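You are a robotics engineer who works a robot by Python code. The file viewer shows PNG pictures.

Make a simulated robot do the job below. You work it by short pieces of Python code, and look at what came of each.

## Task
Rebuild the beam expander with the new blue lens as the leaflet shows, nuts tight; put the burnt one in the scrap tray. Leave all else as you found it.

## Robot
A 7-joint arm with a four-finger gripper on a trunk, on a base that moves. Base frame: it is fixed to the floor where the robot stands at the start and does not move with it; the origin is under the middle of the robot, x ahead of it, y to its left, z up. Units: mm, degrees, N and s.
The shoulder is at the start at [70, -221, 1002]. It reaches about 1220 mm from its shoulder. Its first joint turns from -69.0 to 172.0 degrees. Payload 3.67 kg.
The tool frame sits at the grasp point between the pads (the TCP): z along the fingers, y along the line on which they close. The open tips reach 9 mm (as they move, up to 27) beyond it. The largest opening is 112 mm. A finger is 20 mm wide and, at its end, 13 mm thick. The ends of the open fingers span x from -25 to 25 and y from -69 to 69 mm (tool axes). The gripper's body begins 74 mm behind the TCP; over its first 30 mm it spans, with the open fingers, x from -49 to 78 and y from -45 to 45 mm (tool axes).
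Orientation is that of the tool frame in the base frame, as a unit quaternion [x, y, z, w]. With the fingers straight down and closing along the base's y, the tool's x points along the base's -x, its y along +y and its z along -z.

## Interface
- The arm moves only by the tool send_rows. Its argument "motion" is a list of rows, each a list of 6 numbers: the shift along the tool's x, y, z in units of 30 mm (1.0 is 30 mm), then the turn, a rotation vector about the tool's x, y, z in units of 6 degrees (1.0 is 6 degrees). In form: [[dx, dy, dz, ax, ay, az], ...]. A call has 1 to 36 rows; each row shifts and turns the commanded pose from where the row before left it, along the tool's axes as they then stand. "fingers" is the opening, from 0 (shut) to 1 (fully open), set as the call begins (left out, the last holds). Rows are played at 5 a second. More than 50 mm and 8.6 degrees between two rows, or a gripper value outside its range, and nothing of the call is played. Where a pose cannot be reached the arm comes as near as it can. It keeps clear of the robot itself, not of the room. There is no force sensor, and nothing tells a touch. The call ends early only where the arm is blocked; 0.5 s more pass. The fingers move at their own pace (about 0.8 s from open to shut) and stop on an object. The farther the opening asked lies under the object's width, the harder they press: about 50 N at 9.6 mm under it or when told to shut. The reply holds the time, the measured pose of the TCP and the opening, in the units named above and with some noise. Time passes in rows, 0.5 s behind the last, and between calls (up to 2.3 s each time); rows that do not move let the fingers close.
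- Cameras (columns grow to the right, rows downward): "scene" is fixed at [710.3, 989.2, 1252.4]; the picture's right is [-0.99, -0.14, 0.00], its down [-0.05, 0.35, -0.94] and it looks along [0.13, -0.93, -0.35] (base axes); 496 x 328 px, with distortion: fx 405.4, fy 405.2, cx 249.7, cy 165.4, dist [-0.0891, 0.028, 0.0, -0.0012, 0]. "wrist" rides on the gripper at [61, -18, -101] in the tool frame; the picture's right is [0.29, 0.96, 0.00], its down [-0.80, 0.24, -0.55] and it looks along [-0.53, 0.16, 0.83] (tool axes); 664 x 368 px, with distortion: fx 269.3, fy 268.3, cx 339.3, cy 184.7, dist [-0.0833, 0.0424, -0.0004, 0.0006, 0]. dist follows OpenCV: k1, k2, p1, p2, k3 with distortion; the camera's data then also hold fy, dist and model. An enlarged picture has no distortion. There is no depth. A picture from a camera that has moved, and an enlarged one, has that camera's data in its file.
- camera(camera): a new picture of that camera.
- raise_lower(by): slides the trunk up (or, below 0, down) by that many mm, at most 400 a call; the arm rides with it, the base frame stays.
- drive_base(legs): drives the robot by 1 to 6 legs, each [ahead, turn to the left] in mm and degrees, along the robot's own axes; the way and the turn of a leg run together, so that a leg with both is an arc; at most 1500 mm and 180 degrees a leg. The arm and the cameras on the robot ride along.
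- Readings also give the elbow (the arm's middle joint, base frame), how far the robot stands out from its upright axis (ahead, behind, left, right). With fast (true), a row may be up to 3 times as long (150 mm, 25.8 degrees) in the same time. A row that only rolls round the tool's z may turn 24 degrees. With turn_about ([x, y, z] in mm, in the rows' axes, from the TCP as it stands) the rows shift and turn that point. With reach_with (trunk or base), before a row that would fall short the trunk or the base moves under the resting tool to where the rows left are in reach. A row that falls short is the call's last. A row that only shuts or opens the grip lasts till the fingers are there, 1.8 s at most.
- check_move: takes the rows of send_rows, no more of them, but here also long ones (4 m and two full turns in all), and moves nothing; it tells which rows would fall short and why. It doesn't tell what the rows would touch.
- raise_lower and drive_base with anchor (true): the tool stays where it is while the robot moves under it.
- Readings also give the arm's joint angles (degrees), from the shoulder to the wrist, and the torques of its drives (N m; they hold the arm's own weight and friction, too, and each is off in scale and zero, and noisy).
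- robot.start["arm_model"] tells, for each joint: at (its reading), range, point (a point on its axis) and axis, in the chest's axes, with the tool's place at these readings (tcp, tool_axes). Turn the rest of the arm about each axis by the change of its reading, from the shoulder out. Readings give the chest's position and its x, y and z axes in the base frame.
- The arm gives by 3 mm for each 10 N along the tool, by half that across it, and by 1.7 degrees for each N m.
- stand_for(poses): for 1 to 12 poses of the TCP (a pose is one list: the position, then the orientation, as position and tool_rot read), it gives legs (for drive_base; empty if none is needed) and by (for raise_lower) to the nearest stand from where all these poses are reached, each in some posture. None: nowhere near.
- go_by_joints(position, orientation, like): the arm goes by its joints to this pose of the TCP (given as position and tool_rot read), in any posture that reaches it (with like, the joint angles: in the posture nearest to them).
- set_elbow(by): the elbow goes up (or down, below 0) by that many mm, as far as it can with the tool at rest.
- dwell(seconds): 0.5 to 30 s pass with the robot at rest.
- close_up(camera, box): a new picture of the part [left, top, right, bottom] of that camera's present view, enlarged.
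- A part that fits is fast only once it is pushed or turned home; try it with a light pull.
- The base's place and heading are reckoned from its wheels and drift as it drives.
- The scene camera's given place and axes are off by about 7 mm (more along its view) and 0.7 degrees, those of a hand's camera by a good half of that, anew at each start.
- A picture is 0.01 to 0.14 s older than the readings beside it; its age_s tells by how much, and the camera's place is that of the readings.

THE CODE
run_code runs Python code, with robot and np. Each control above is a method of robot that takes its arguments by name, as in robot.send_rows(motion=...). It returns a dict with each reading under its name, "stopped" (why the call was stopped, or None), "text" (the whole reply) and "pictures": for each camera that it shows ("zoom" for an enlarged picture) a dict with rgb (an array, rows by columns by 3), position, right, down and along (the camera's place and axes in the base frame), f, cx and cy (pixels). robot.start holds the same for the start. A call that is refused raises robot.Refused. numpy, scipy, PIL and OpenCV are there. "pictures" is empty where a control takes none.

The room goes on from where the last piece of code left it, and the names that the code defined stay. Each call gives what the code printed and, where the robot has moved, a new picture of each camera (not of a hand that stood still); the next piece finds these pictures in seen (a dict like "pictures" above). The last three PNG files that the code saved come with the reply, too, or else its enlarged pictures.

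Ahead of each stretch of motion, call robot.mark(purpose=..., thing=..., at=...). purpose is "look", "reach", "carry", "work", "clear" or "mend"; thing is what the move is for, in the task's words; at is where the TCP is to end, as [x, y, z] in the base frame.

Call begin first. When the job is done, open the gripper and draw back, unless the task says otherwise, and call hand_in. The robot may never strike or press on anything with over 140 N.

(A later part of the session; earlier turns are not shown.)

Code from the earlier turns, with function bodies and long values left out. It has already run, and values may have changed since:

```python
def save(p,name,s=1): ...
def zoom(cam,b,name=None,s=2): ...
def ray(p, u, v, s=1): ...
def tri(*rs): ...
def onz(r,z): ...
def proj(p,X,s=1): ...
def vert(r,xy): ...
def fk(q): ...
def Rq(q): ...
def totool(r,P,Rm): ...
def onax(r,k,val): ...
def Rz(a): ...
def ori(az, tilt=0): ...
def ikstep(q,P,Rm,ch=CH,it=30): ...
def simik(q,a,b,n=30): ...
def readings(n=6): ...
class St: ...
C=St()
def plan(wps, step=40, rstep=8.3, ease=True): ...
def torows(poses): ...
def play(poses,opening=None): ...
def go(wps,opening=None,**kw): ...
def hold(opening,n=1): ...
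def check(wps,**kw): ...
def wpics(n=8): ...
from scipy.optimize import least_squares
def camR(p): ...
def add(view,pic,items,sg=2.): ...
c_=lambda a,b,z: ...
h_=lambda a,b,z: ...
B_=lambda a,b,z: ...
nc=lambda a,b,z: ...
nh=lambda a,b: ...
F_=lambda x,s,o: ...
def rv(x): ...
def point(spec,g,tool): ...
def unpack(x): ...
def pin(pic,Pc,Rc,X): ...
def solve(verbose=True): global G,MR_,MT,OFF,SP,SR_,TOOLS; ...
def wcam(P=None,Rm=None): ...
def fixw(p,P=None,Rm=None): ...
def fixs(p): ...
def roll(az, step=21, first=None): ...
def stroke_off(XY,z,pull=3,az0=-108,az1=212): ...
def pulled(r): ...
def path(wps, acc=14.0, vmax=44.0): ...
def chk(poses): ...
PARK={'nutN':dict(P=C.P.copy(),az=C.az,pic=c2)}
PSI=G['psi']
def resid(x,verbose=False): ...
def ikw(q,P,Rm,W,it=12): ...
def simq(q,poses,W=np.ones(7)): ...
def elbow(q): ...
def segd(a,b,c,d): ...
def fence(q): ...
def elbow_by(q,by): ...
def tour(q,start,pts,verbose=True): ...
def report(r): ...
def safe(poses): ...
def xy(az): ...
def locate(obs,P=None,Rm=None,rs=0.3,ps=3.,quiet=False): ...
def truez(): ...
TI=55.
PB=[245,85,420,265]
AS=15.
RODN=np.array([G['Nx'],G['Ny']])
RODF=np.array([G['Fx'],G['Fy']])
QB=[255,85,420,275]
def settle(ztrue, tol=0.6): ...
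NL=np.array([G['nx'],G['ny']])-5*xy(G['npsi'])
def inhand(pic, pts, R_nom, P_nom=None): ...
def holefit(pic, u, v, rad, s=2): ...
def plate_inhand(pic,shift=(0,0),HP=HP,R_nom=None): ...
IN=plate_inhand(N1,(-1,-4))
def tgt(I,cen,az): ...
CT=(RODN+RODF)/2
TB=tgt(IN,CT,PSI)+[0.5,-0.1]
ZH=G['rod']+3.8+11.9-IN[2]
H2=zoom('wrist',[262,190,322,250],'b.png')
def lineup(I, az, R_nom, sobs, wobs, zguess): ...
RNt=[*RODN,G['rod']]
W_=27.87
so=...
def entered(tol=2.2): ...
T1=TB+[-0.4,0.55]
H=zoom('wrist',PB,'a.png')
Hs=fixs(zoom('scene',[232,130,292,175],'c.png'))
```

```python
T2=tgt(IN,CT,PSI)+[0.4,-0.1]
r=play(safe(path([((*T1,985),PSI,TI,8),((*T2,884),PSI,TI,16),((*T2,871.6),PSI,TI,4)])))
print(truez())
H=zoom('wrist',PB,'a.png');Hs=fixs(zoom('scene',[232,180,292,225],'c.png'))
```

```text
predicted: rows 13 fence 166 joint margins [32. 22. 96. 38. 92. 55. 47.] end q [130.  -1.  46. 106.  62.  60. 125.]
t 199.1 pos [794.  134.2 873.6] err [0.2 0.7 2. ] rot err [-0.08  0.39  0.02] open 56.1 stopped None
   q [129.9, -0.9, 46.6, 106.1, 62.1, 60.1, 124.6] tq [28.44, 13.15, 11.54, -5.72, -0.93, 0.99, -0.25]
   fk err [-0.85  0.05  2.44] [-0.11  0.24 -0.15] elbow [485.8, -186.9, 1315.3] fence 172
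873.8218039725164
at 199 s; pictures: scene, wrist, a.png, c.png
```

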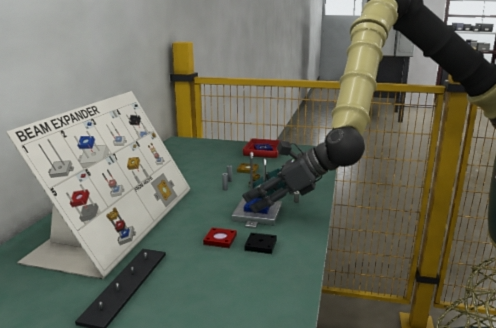

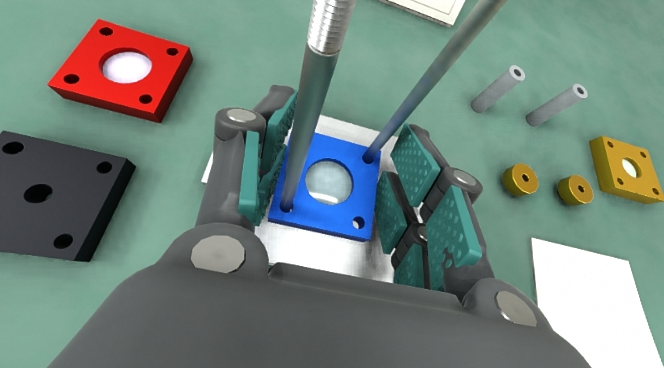

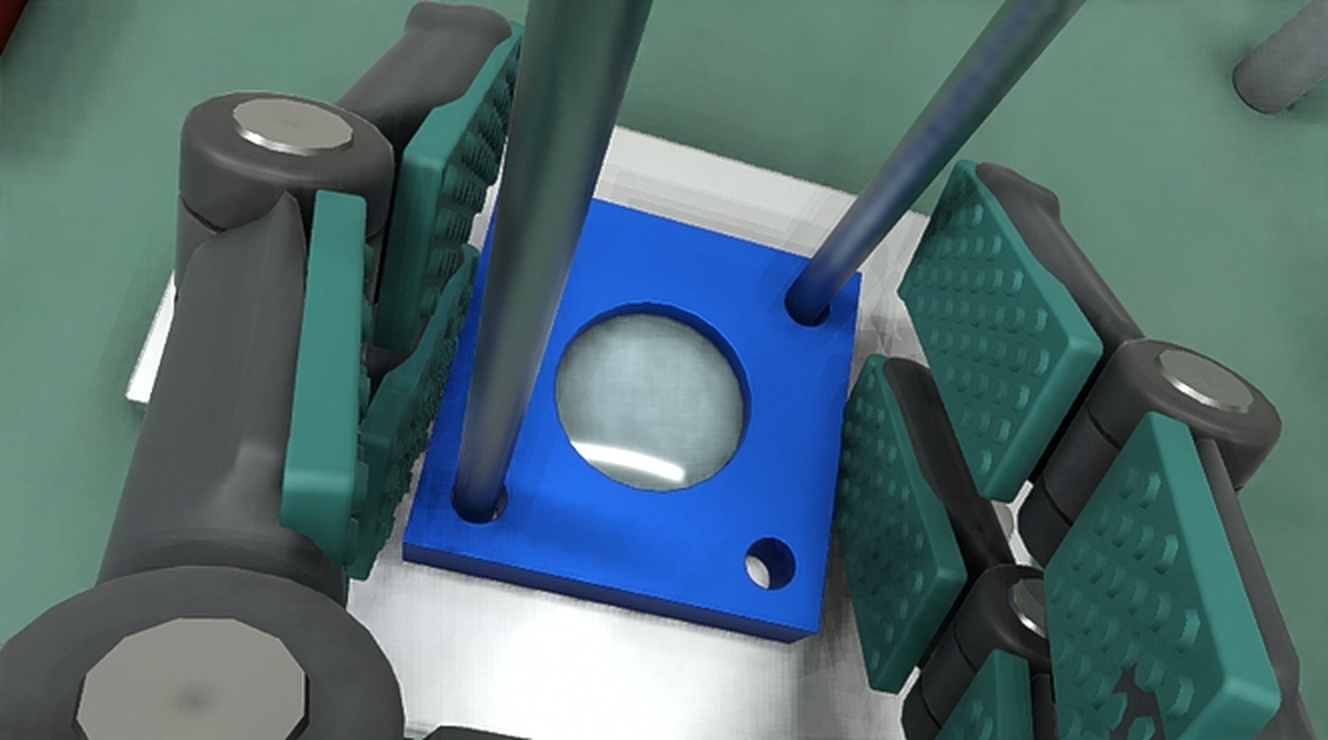

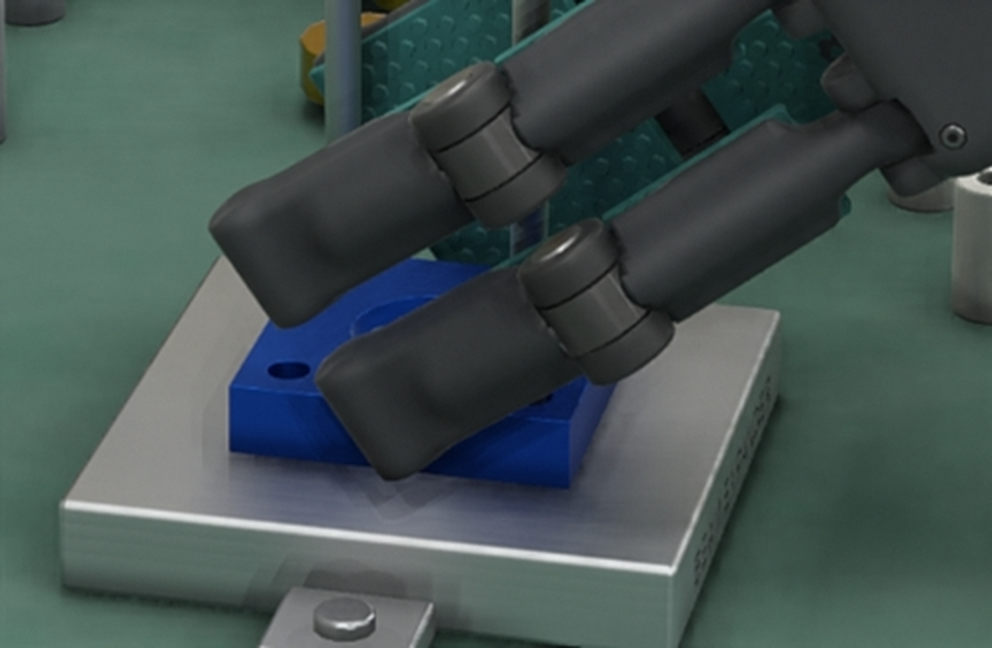

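```python
robot.mark(purpose='clear',thing='new blue lens',at=[*(T2-70*xy(PSI)),912])
r=play([(np.array([*T2,873]),PSI,TI)],70)
r=play(safe(path([((*(T2-8*xy(PSI)),888),PSI,TI,20,8),((*(T2-72*xy(PSI)),912),PSI,TI,40)])))
Hs=fixs(zoom('scene',[232,180,292,225],'c.png'))
P=PARK['shortF']['P']
robot.mark(purpose='reach',thing='short spacer for the far rod',at=list(P))
r=play(safe(path([((*(P[:2]-12*xy(AS)),908),AS,TI,44,18),((*(P[:2]-3*xy(AS)),872),AS,TI,20,4),((*P[:2],859.0),AS,TI,6)])),30)
a=zoom('wrist',QB,'a.png')
```

```text
t 199.9 pos [792.4 133.2 873.4] err [-1.4 -0.3  0.4] rot err [-0.09  0.23 -0.24] open 70.1 stopped None
   q [129.9, -0.9, 46.6, 106.2, 62.0, 60.1, 124.7] tq [30.57, 14.85, 11.98, -7.62, -1.3, 1.3, -0.36]
   fk err [-1.6   0.05  0.71] [-0.1   0.22 -0.08] elbow [485.8, -186.9, 1315.3] fence 172
   predicted: rows 5 fence 171 joint margins [35. 22. 96. 30. 98. 51. 45.] end q [135.  -1.  51. 114.  66.  64. 127.]
t 201.3 pos [722.4 142.2 912.6] err [0.17 0.83 0.6 ] rot err [0.01 0.12 0.07] open 70.1 stopped None
   q [135.7, -0.6, 50.8, 113.6, 66.2, 63.8, 126.9] tq [27.34, 17.1, 10.7, -7.49, -1.25, 1.29, -0.35]
   fk err [-0.54  1.18  2.12] [-0.12  0.14 -0.05] elbow [451.0, -188.7, 1354.2] fence 172
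   predicted: rows 9 fence 103 joint margins [32. 23. 97. 15. 99. 52. 45.] end q [133.  21.  40. 128.  33.  50. 123.]
t 203.4 pos [716.4   0.4 860.2] err [-1.6  0.4  1.2] rot err [ 0.17  0.03 -0.15] open 30.1 stopped None
   q [133.1, 20.8, 40.3, 128.4, 33.4, 49.6, 123.0] tq [27.48, -0.63, 13.59, -4.8, -1.29, 1.29, -0.21]
   fk err [-2.21 -0.57  1.41] [ 0.16  0.2  -0.05] elbow [449.2, -384.1, 1321.2] fence 107
at 203 s; pictures: scene, wrist, c.png, a.png
```

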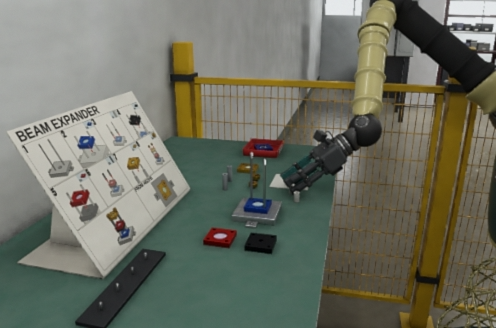

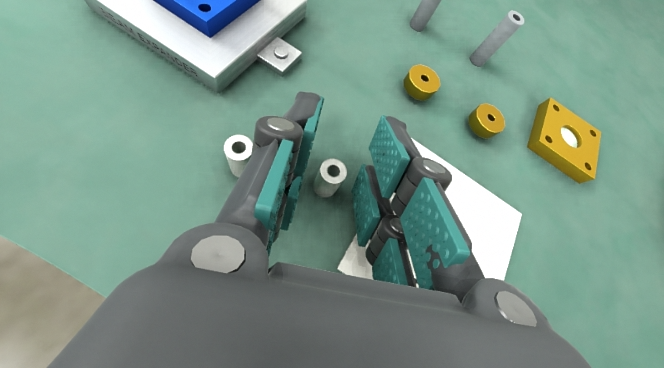

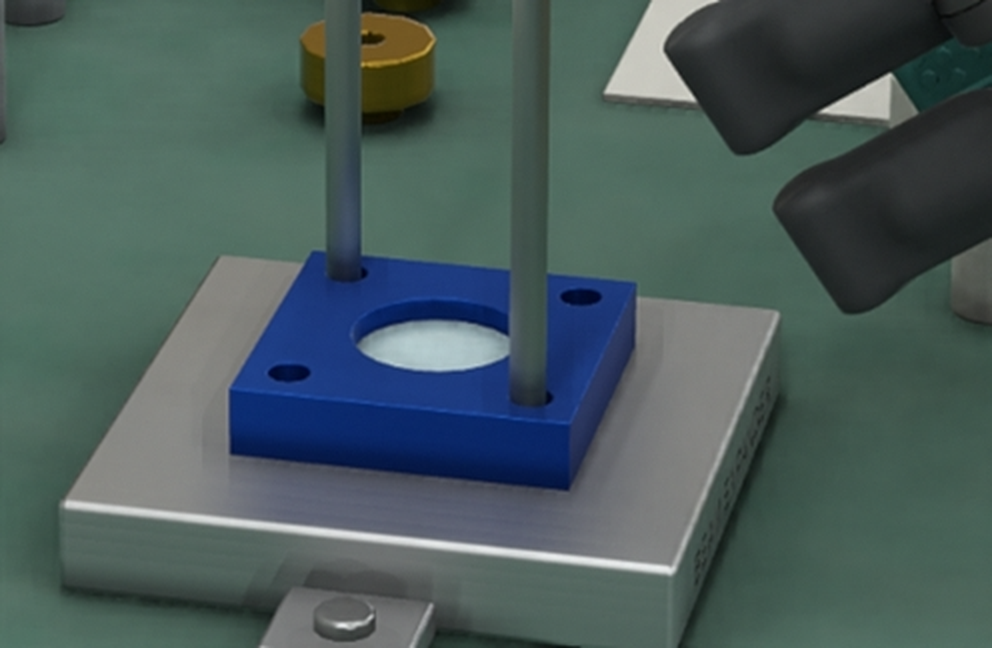

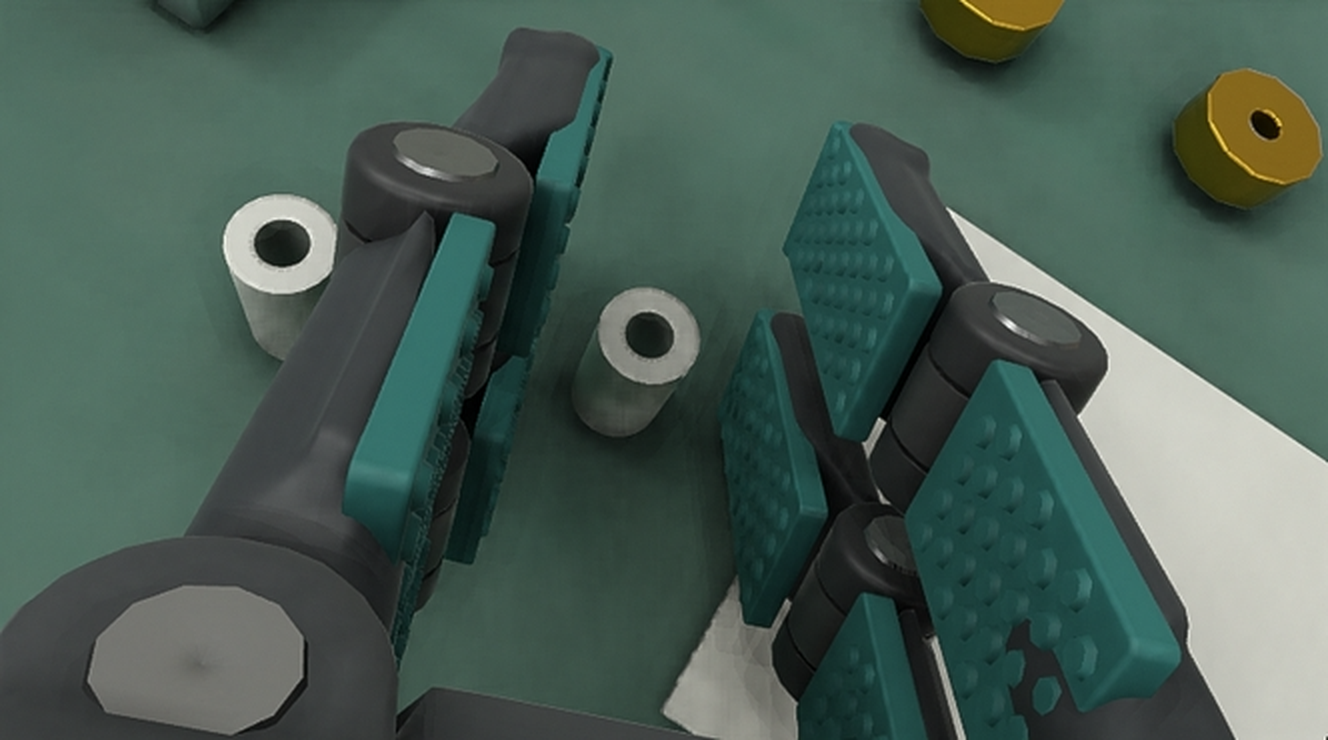

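```python
def spacer_inhand(pic,u,v,rad,vtop,Rn):
    c=holefit(pic,u,v,rad);c=holefit(pic,*c,rad)
    w=dict(pic);Pc=Rn@MT;Rc=Rn@MR_;w.update(position=Pc,right=Rc[:,0],down=Rc[:,1],along=Rc[:,2])
    X=onz(ray(w,*c,2),vtop);print('hole px',np.round(c,1),'in hand',X);return X
print('ref at removal');spacer_inhand(PARK['shortF']['pic'],649,344,23,845-860.6,ori(0,TI));spacer_inhand(PARK['shortN']['pic'],648,351,23,845-858.9,ori(0,TI))
z0=truez()
r=hold(7);zg=(z0+truez())/2
assert 12<r['opening']<16
g=zoom('wrist',QB,'a.png')
IS=spacer_inhand(g,652,336,22,845-zg,ori(0,TI))
T1=tgt(np.r_[IS[0],0.1],RODF,AS);ZH=G['rod']+4+25-IS[2]
robot.mark(purpose='carry',thing='short spacer: onto the far rod',at=[*T1,887])
P=C.P.copy()
r=play(safe(path([((*P[:2],885),AS,TI,20,5),((*P[:2],1030),AS,TI,44,90),((*T1,1032),AS,TI,44,14),((*T1,ZH),AS,TI,8)])))
H=zoom('wrist',[290,150,370,250],'b.png');Hs=fixs(zoom('scene',[232,135,280,167],'c.png'))
```

```text
ref at removal
hole px [648.7 343.8] in hand [  7.35   0.49 -15.6 ]
hole px [647.7 351.3] in hand [  5.45   0.68 -13.9 ]
t 204.2 pos [716.4   0.6 860.1] err [-1.6  0.6  1.1] rot err [ 0.17  0.03 -0.15] open 13.4 stopped None
   q [133.1, 20.8, 40.3, 128.4, 33.4, 49.6, 123.0] tq [27.04, -0.35, 13.19, -4.43, -1.22, 1.18, -0.23]
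   fk err [-2.28 -0.17  1.56] [ 0.15  0.19 -0.03] elbow [449.2, -384.1, 1321.2] fence 107
hole px [652.2 336. ] in hand [  8.5    0.26 -15.32]
   predicted: rows 11 fence 97 joint margins [ 20.  30. 105.  16.  98.  66.  49.] end q [144.   7.  42. 108.  63.  34. 107.]
t 206.9 pos [ 809.9  110.2 1009.9] err [-0.03  1.64 -0.09] rot err [ 0.17  0.03 -0.15] open 13.4 stopped None
   q [143.6, 7.4, 42.2, 108.2, 63.4, 33.9, 106.0] tq [28.11, 9.98, 9.54, -9.78, -1.0, 0.81, -0.31]
   fk err [-1.42  0.61  1.32] [ 0.23  0.18 -0.03] elbow [399.9, -264.7, 1403.6] fence 151
at 207 s; pictures: scene, wrist, a.png, b.png, c.png
```

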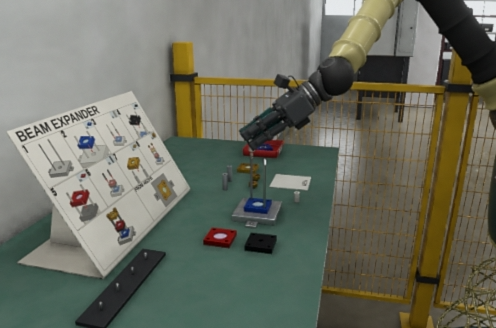

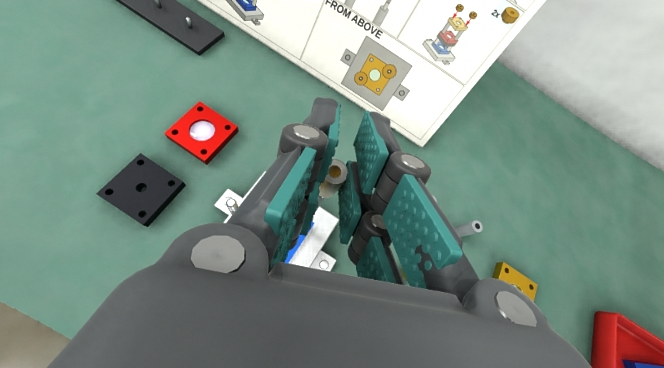

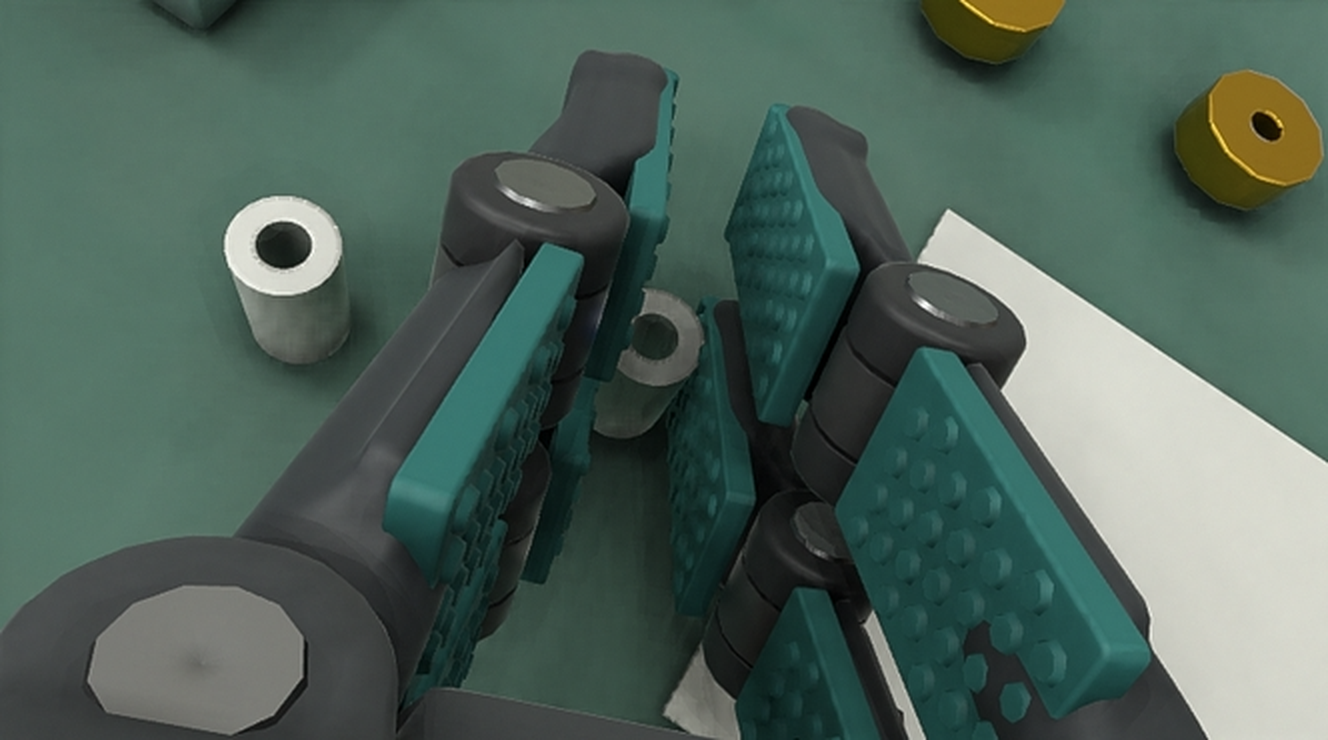

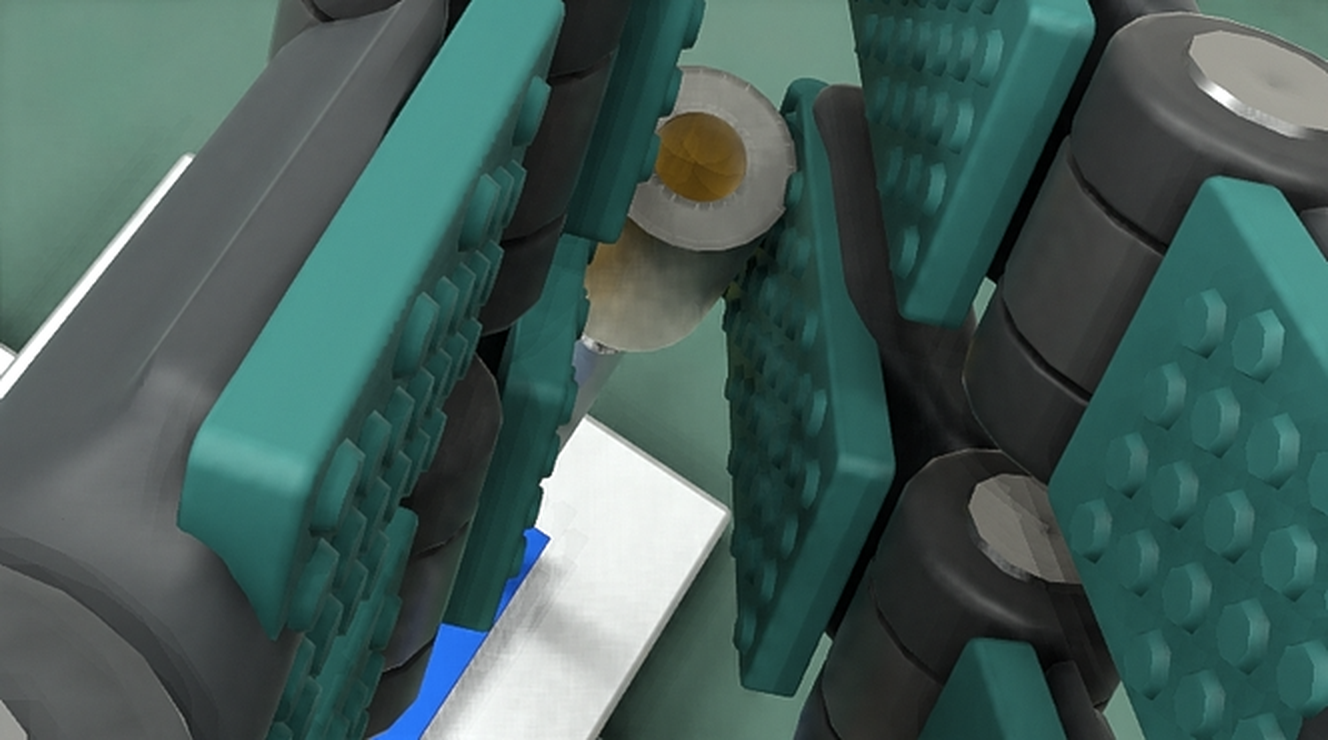

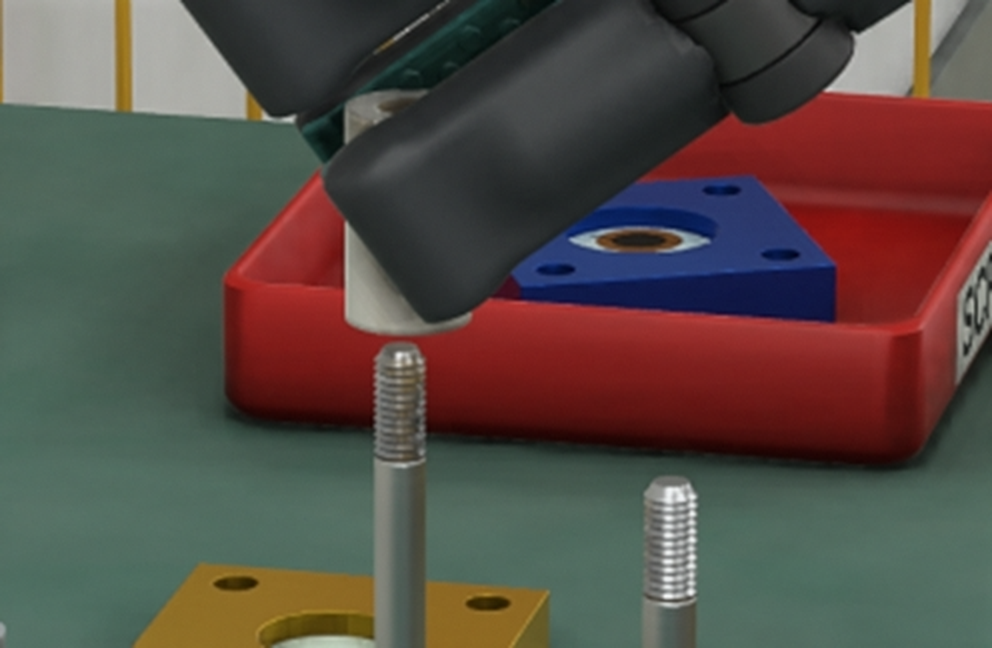

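```python
def lineup_sp(I,az,tilt,rod,sobs,wobs,edges,L=25):
    # I: spacer's top centre in levelled hand axes; sobs: (pic,u,v or None) of the bottom's centre; edges: (pic,u,v,side) on the rod's outline
    Rn=ori(0,tilt)
    def f(x):
        res=[];Rh=rv(x[3:])@Rz(az);top=x[:3]+[0,0,L];P=top-Rh@I;Rt=Rh@Rn;Pc=P+Rt@MT;Rc=Rt@MR_
        for pic,u,v in sobs:
            e=pin(pic,SP,SR_,x[:3])-pin(pic,SP,SR_,np.array([*rod,G['rod']]))-[u,v];res+=[e[0]/1.5,e[1]/4]
        for pic,X,u,v,sg in wobs: res+=list((pin(pic,Pc,Rc,np.array(X,float))-[u,v])/sg)
        for pic,u,v,side in edges:
            w=dict(pic);w.update(position=Pc,right=Rc[:,0],down=Rc[:,1],along=Rc[:,2]);o,d=ray(w,u,v,2)
            n=np.array([d[1],-d[0]]);n/=np.linalg.norm(n);res.append(((o[:2]-rod)@n-3*side)/0.2)
        return np.r_[res,x[3:]/0.25,(P-C.P)/1.2]
    o=least_squares(f,np.r_[rod,G['rod']+4,0,0,0]);sd=np.sqrt(np.diag(np.linalg.inv(o.jac.T@o.jac)))
    print('bottom - rod',o.x[:2]-rod,'gap',o.x[2]-G['rod'],'rot',o.x[3:],'sd',sd,'res',o.fun.round(1));return o.x[:2]-rod
d=lineup_sp(IS,AS,TI,RODF,[(Hs,8.5,-32)],[(H,point(B_(1,-1,'bb'),G,None),730,513,4)],[(H,619,355,1),(H,590,408,1)])
```

```text
bottom - rod [-1.02  0.46] gap 4.0145829802855815 rot [ 0.15 -0.04  0.02] sd [0.17 0.25 0.44 0.19 0.17 0.24] res [-0.2 -0.  -0.1 -0.2 -1.1  1.1  0.6 -0.1  0.1 -0.8  0.2  0. ]
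at 207 s; pictures: none, as the robot has not moved
```

```python
T1=T1-d
r=play(safe(path([((*T1,ZH-1),AS,TI,1.5),((*T1,ZH-10),AS,TI,3)])))
ok=entered()
Hs=fixs(zoom('scene',[232,135,280,167],'c.png'))
```

```text
predicted: rows 5 fence 151 joint margins [ 27.  30. 105.  36. 101.  80.  65.] end q [143.   7.  42. 108.  61.  35. 107.]
t 208.1 pos [811.  109.8 999.3] err [ 0.05  1.7  -0.69] rot err [ 0.17  0.03 -0.15] open 13.4 stopped None
   q [142.5, 7.6, 42.3, 108.5, 61.4, 34.5, 107.3] tq [28.15, 11.55, 10.12, -9.21, -0.99, 1.18, -0.38]
   fk err [-1.44  0.33 -0.18] [0.2  0.18 0.06] elbow [406.7, -263.4, 1395.3] fence 151
z above command -0.43
at 208 s; pictures: scene, wrist, c.png
```

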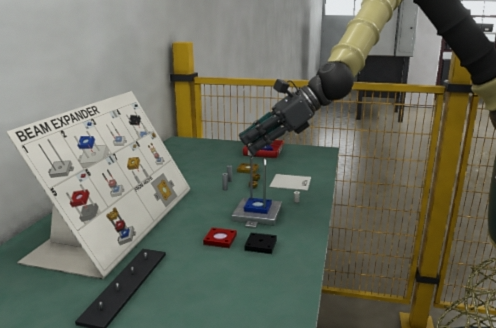

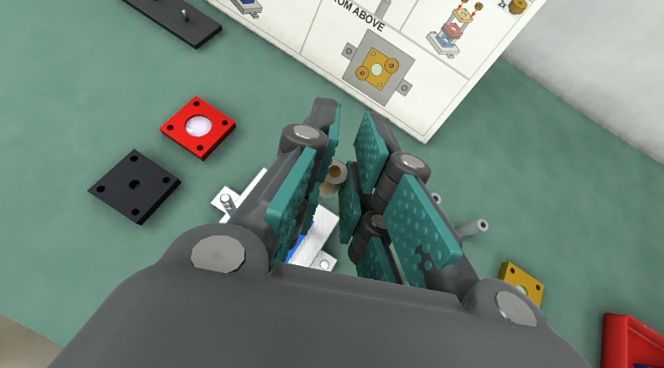

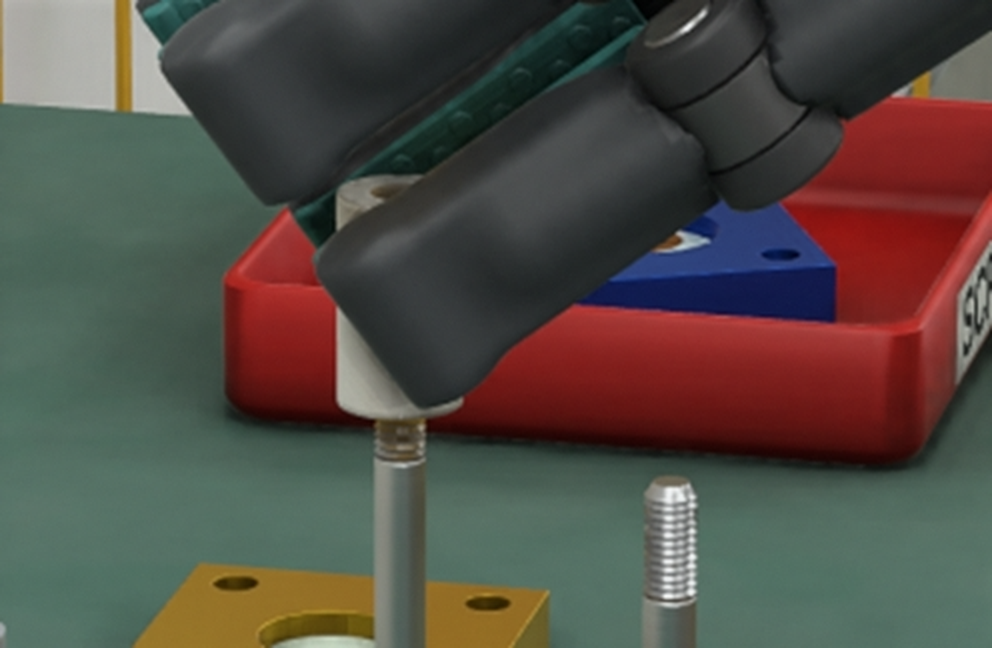

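```python
zs=G['bb']+G['th']+25-IS[2]
r=play(safe(path([((*T1,988),AS,TI,10),((*T1,zs+10),AS,TI,20),((*T1,zs-0.8),AS,TI,4)])))
print('seat',zs,truez());assert not r['stopped'] and abs(truez()-zs)<2
Hs=fixs(zoom('scene',[228,170,288,215],'c.png'))
P=PARK['shortN']['P']
robot.mark(purpose='clear',thing='short spacer on the far rod',at=[*(T1-55*xy(AS)),915])
r=play([(np.array([*T1,zs]),AS,TI)],30)
robot.mark(purpose='reach',thing='short spacer for the near rod',at=list(P))
r=play(safe(path([((*(T1-10*xy(AS)),898),AS,TI,20,8),((*(T1-62*xy(AS)),915),AS,TI,40,15),((*(P[:2]-6*xy(AS)),908),AS,TI,40,16),((*(P[:2]-2*xy(AS)),872),AS,TI,20,4),((*(P[:2]+[0.3,0]),858.8),AS,TI,6)])))
a=zoom('wrist',QB,'a.png')
```

```text
predicted: rows 10 fence 151 joint margins [ 28.  31. 104.  34. 104.  74.  53.] end q [132.   8.  43. 110.  45.  41. 119.]
t 210.4 pos [810.6 108.9 887.2] err [-0.35  0.8   1.1 ] rot err [0.21 0.04 0.  ] open 13.4 stopped None
   q [131.6, 8.0, 42.8, 110.4, 45.1, 41.7, 118.3] tq [27.82, 8.87, 9.63, -5.4, -0.16, 1.28, -0.16]
   fk err [ 0.11 -0.5   0.13] [ 0.15 -0.02 -0.  ] elbow [473.2, -267.3, 1325.2] fence 152
seat 886.8999176862598 886.7164167239521
t 211.1 pos [810.3 107.1 885.6] err [-0.65 -1.   -1.3 ] rot err [0.21 0.04 0.  ] open 29.5 stopped None
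   q [131.6, 8.1, 42.8, 110.6, 44.8, 41.8, 118.5] tq [30.65, 7.87, 12.88, -7.07, -1.12, 1.15, -0.27]
   fk err [-0.82 -1.51 -1.02] [ 0.19 -0.09  0.04] elbow [475.6, -270.1, 1328.5] fence 152
   predicted: rows 9 fence 126 joint margins [ 32.  31. 103.  16. 118.  64.  46.] end q [133.  15.  42. 127.  36.  51. 126.]
t 213.3 pos [705.7  46.7 856.8] err [-0.6 -1.3 -2. ] rot err [0.21 0.04 0.  ] open 29.5 stopped None
   q [133.3, 14.4, 42.0, 127.3, 35.6, 51.2, 127.1] tq [27.59, 5.55, 12.72, -4.89, -1.11, 1.49, -0.26]
   fk err [-0.28 -1.18 -1.27] [ 0.21 -0.02  0.01] elbow [461.5, -326.7, 1331.4] fence 131
at 213 s; pictures: scene, wrist, c.png, a.png
```

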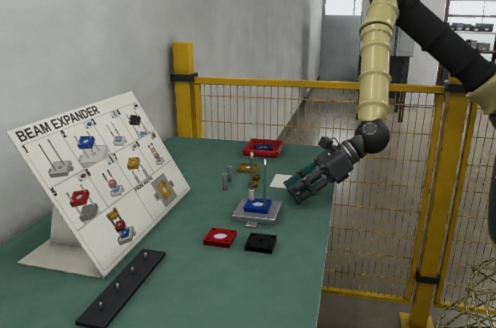

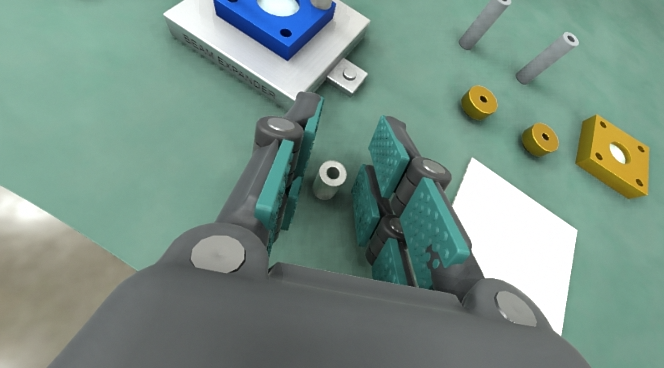

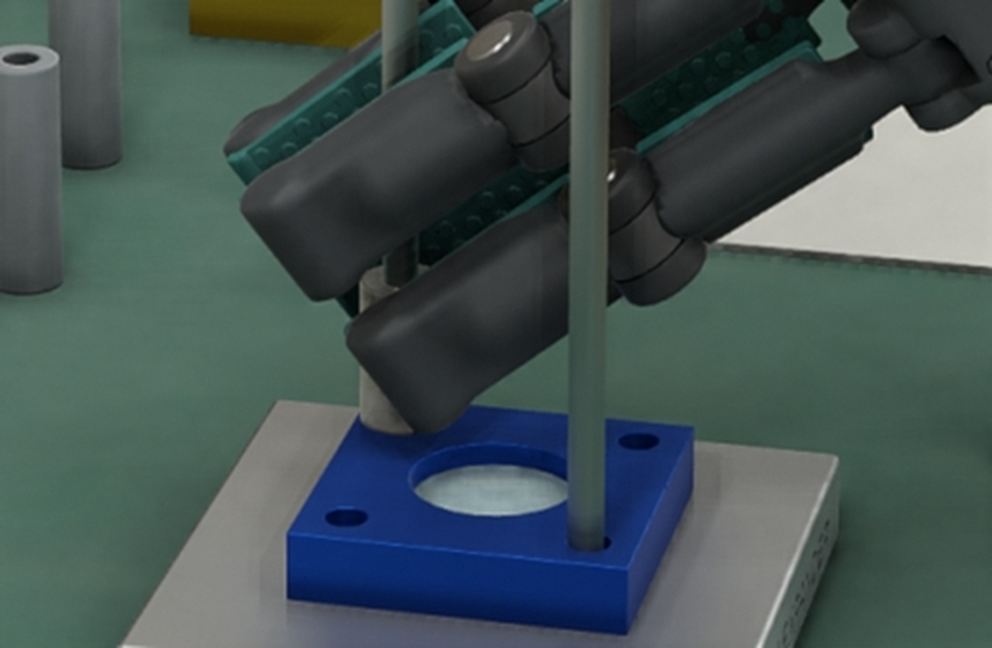

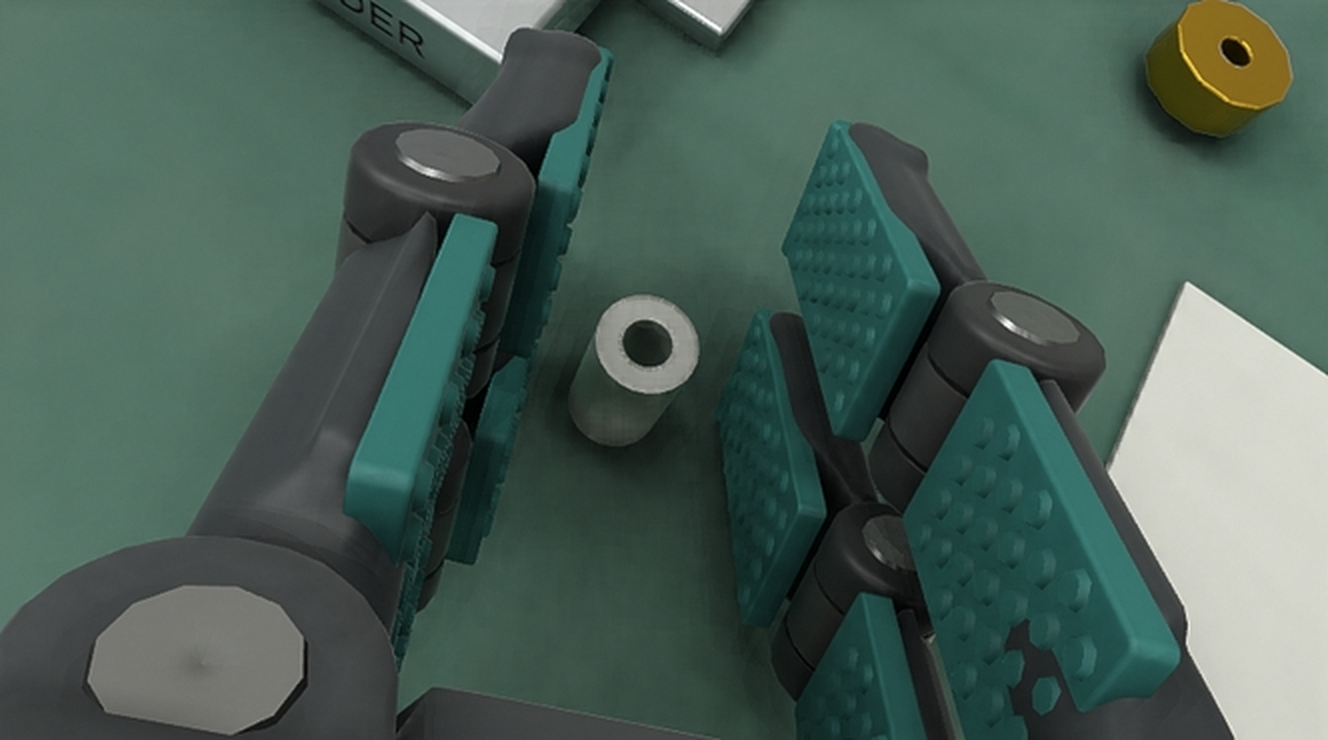

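```python
z0=truez()
r=hold(7);zg=(z0+truez())/2
assert 12<r['opening']<16
g=zoom('wrist',QB,'a.png')
IS=spacer_inhand(g,651,345,23,845-zg,ori(0,TI))
T1=tgt(np.r_[IS[0],0.1],RODN,AS)+[0.6,-0.2];ZH=G['rod']+4+25-IS[2]
robot.mark(purpose='carry',thing='short spacer: onto the near rod',at=[*T1,884])
P=C.P.copy()
r=play(safe(path([((*P[:2],885),AS,TI,20,5),((*P[:2],1030),AS,TI,44,90),((*T1,1030),AS,TI,44,14),((*T1,ZH),AS,TI,8)])))
H=zoom('wrist',[280,150,400,270],'b.png');Hs=fixs(zoom('scene',[232,135,280,167],'c.png'))
```

```text
t 213.8 pos [705.8  46.5 856.8] err [-0.5 -1.5 -2. ] rot err [ 0.27 -0.01  0.17] open 13.3 stopped None
   q [133.3, 14.4, 42.0, 127.3, 35.6, 51.2, 127.1] tq [27.57, 4.2, 12.59, -5.34, -1.26, 1.36, -0.18]
   fk err [-0.27 -1.28 -1.09] [ 0.22 -0.02  0.02] elbow [461.5, -326.7, 1331.4] fence 131
hole px [655.1 346.5] in hand [  5.67   0.06 -12.21]
   predicted: rows 11 fence 122 joint margins [ 20.  26. 103.  17.  97.  64.  45.] end q [145.   3.  44. 109.  64.  36. 110.]
t 216.5 pos [ 777.4  154.3 1008.3] err [-0.45  0.97  1.42] rot err [0.05 0.12 0.06] open 13.3 stopped None
   q [144.2, 3.9, 45.2, 109.2, 64.7, 37.0, 109.0] tq [26.52, 14.37, 10.1, -9.36, -1.1, 0.93, -0.32]
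   fk err [0.13 0.07 0.47] [ 0.14  0.2  -0.04] elbow [393.8, -230.4, 1407.7] fence 162
at 217 s; pictures: scene, wrist, a.png, b.png, c.png
```

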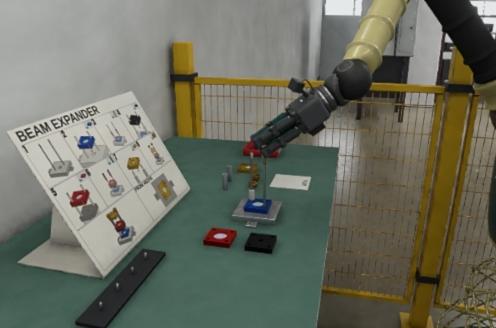

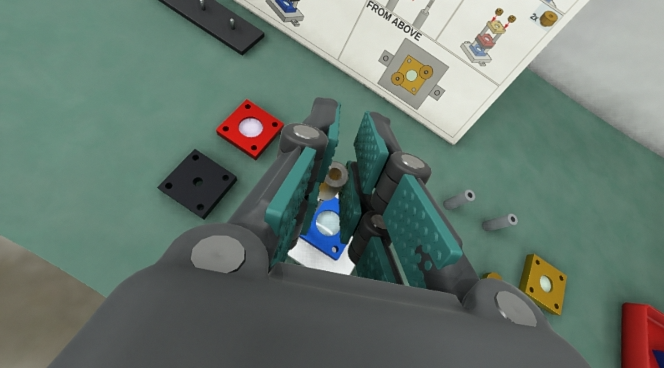

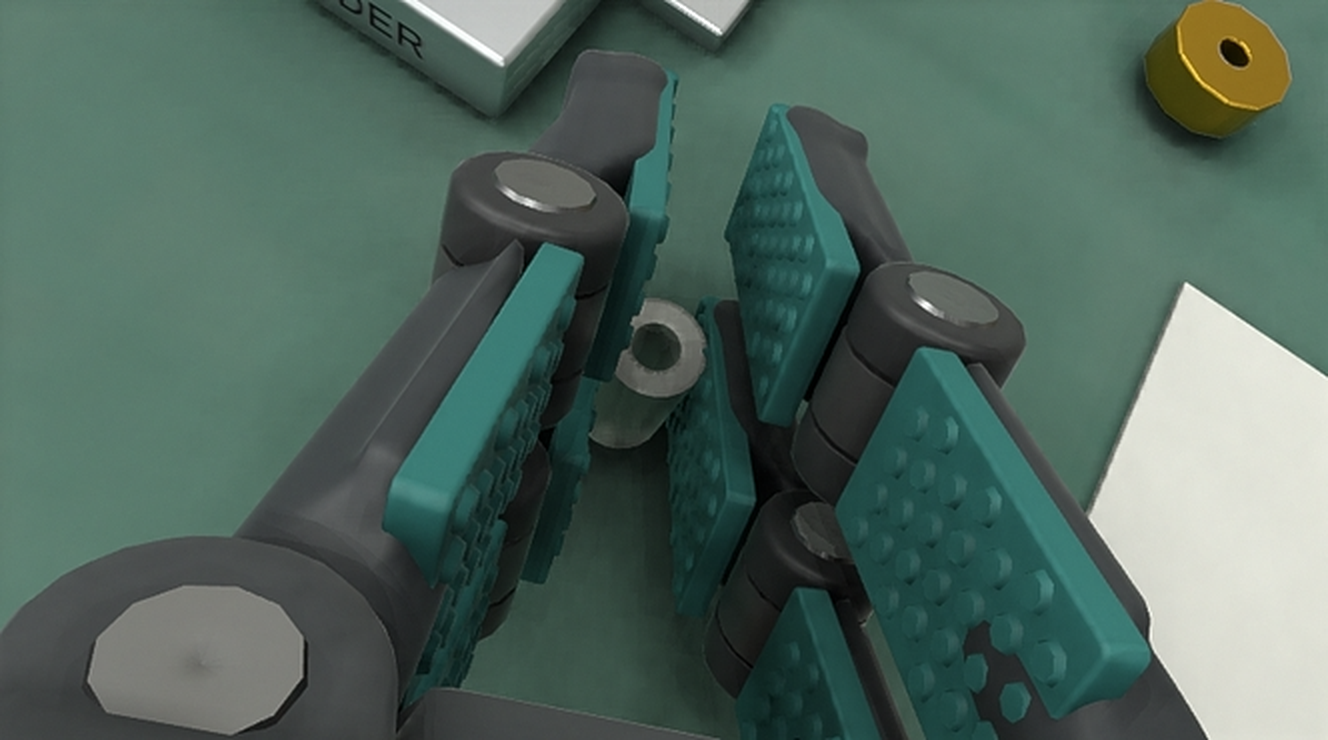

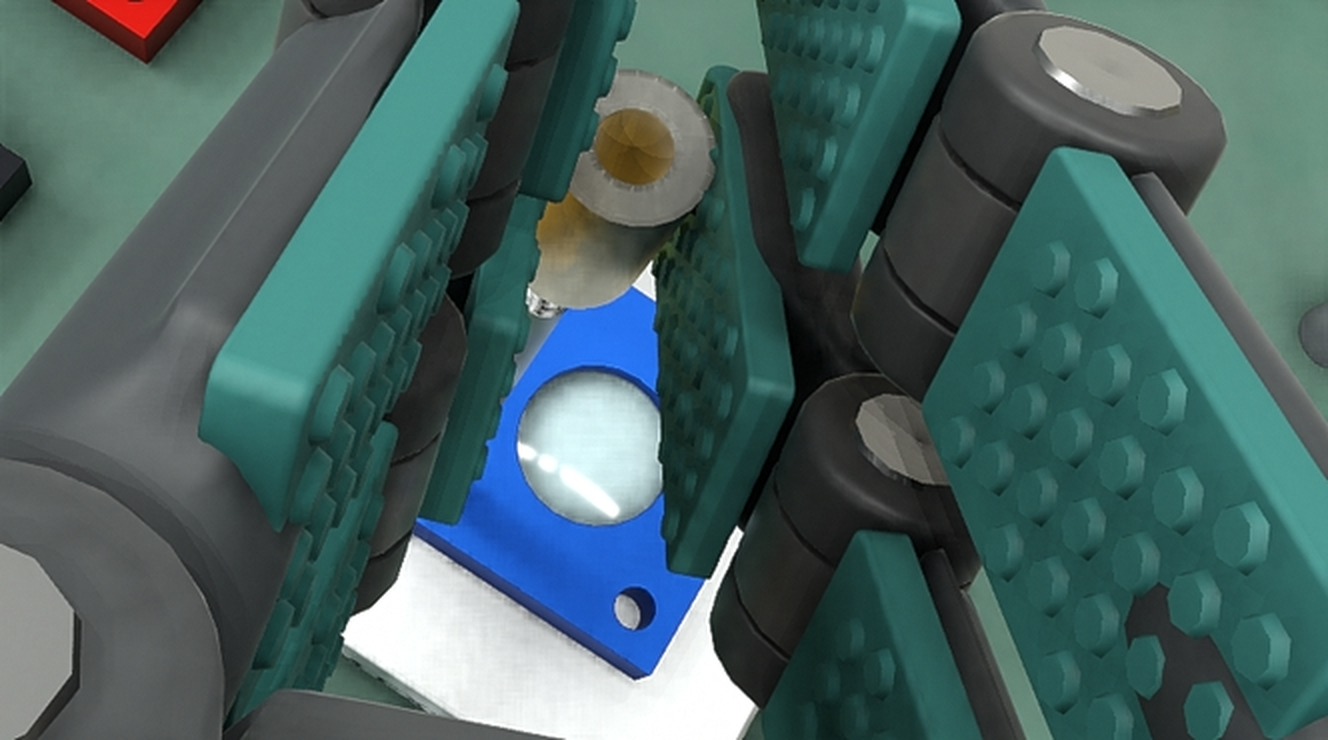

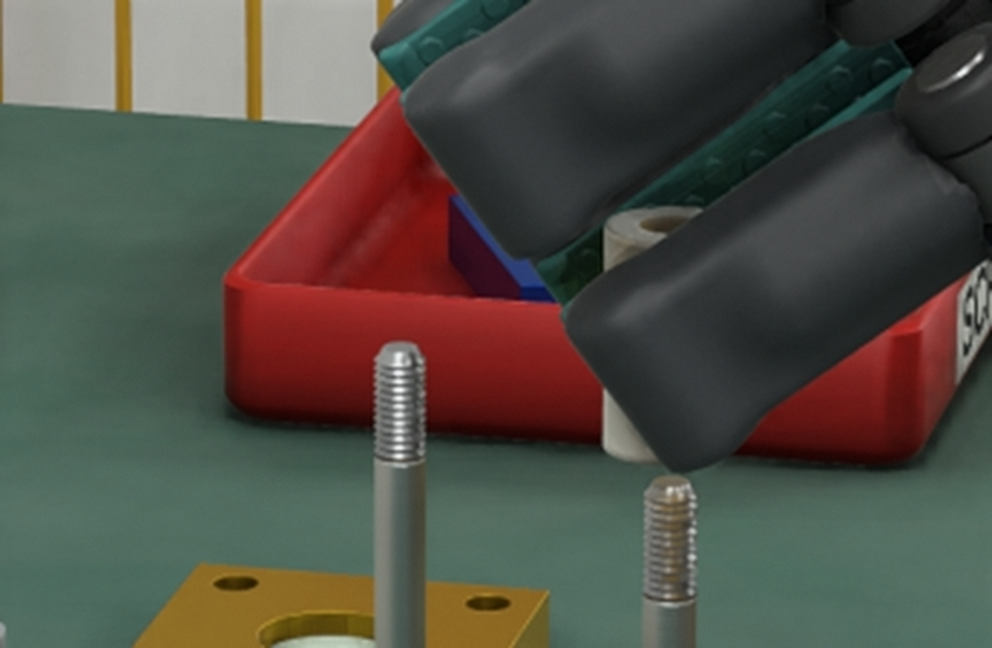

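```python
d=lineup_sp(IS,AS,TI,RODN,[(Hs,-1,-37)],[(H,point(h_(-1,-1,'bt'),G,None)+[-0.5,-0.2,0],635,608,5)],[(H,558,318,1),(H,520,378,1)])
assert np.linalg.norm(d)<2.5
T1=T1-d
r=play(safe(path([((*T1,ZH-1),AS,TI,1.5),((*T1,ZH-11),AS,TI,3)])))
ok=entered()
Hs=fixs(zoom('scene',[232,135,280,167],'c.png'))
```

```text
bottom - rod [ 0.16 -0.2 ] gap 4.127453163198993 rot [ 0.1   0.03 -0.01] sd [0.16 0.27 0.43 0.2  0.2  0.25] res [-0.   0.1 -0.2  0.1 -0.5  0.5  0.4  0.1 -0.  -0.4  0.   0.1]
   predicted: rows 5 fence 162 joint margins [ 26.  27. 102.  34. 100.  77.  61.] end q [143.   4.  45. 110.  62.  38. 111.]
t 217.8 pos [778.  153.7 995.3] err [ 0.32  0.16 -0.58] rot err [ 0.1   0.13 -0.04] open 13.3 stopped None
   q [143.2, 3.9, 45.2, 109.6, 62.7, 37.7, 110.5] tq [26.88, 14.29, 9.78, -8.93, -1.04, 0.99, -0.14]
   fk err [ 0.51 -0.58 -0.02] [ 0.05  0.1  -0.02] elbow [402.1, -233.3, 1403.0] fence 162
z above command -0.3
at 218 s; pictures: scene, wrist, c.png
```

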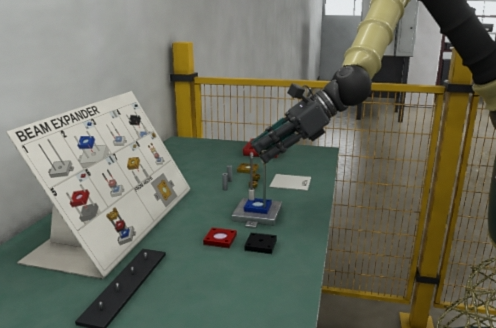

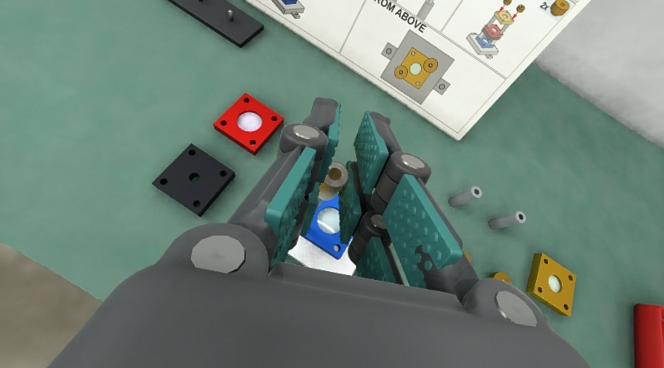

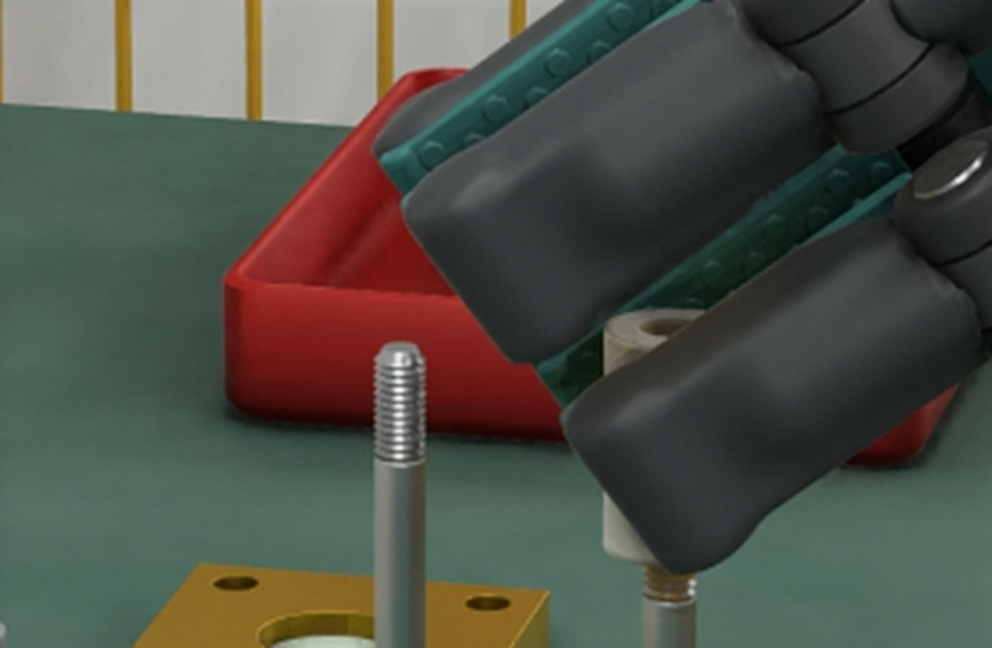

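```python
zs=G['bb']+G['th']+25-IS[2]
r=play(safe(path([((*T1,985),AS,TI,10),((*T1,zs+10),AS,TI,20),((*T1,zs-0.3),AS,TI,4)])))
print('seat',zs,truez());assert not r['stopped'] and abs(truez()-zs)<2
robot.mark(purpose='clear',thing='short spacer on the near rod',at=[*(T1-55*xy(AS)),915])
r=play([(np.array([*T1,zs+1.2]),AS,TI)],30)
r=play(safe(path([((*(T1-10*xy(AS)),898),AS,TI,20,8),((*(T1-62*xy(AS)),915),AS,TI,40)])))
Hs=fixs(zoom('scene',[228,170,288,215],'c.png'))
PKt=np.array([772.,276.2])
robot.mark(purpose='reach',thing='black plate',at=[*PKt,857.5])
r=play(safe(path([((722,225,915),2,TI,40,25),((*(PKt-14*xy(PSI)),900),PSI,TI,40,12),((*(PKt-2*xy(PSI)),870),PSI,TI,20,4),((*PKt,857.5),PSI,TI,6)])),70)
a=zoom('wrist',PB,'a.png')
```

```text
predicted: rows 10 fence 163 joint margins [ 27.  26. 102.  33. 102.  71.  50.] end q [133.   3.  44. 111.  47.  44. 122.]
t 220.0 pos [776.4 152.9 886.1] err [-1.28 -0.64  2.61] rot err [ 0.02 -0.04 -0.09] open 13.3 stopped None
   q [133.2, 2.7, 44.1, 111.3, 47.5, 43.8, 122.2] tq [26.72, 12.48, 9.43, -6.87, -0.49, 1.23, -0.27]
   fk err [ 0.82 -1.17  1.04] [ 0.1   0.06 -0.13] elbow [466.4, -219.6, 1339.4] fence 165
seat 883.7938632489564 885.319197052085
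t 220.8 pos [776.3 152.4 884.9] err [-1.38 -1.14 -0.09] rot err [ 0.02 -0.04 -0.09] open 29.5 stopped None
   q [133.3, 2.8, 44.1, 111.5, 47.3, 43.9, 122.3] tq [29.23, 11.86, 11.8, -7.79, -1.09, 1.2, -0.21]
   fk err [ 0.39 -2.02 -0.03] [ 0.08 -0.05 -0.08] elbow [470.4, -223.7, 1338.7] fence 165
   predicted: rows 5 fence 160 joint margins [ 32.  26. 101.  25. 115.  68.  48.] end q [138.   5.  46. 119.  49.  47. 124.]
t 222.3 pos [717.1 137.2 914.9] err [-0.7  -0.29 -0.1 ] rot err [ 0.02 -0.04 -0.09] open 29.5 stopped None
   q [138.6, 5.0, 46.2, 119.7, 49.0, 46.7, 124.2] tq [26.23, 11.6, 10.51, -7.02, -1.29, 1.4, -0.08]
   fk err [-0.34 -0.44 -0.1 ] [ 0.13 -0.02 -0.02] elbow [432.1, -241.6, 1374.7] fence 160
   predicted: rows 10 fence 162 joint margins [32.  6. 97. 25. 89. 55. 47.] end q [130. -17.  48.  94.  73.  59. 125.]
t 224.6 pos [770.9 276.2 857.4] err [-1.1  0.  -0.1] rot err [-0.05  0.03  0.17] open 69.7 stopped None
   q [125.4, -12.9, 52.7, 94.5, 68.2, 65.4, 122.4] tq [30.4, 21.05, 12.35, -7.75, -1.42, 1.25, -0.33]
   fk err [-1.59 -0.2   0.04] [-0.12 -0.01  0.16] elbow [491.4, -77.4, 1273.4] fence 180
at 225 s; pictures: scene, wrist, c.png, a.png
```

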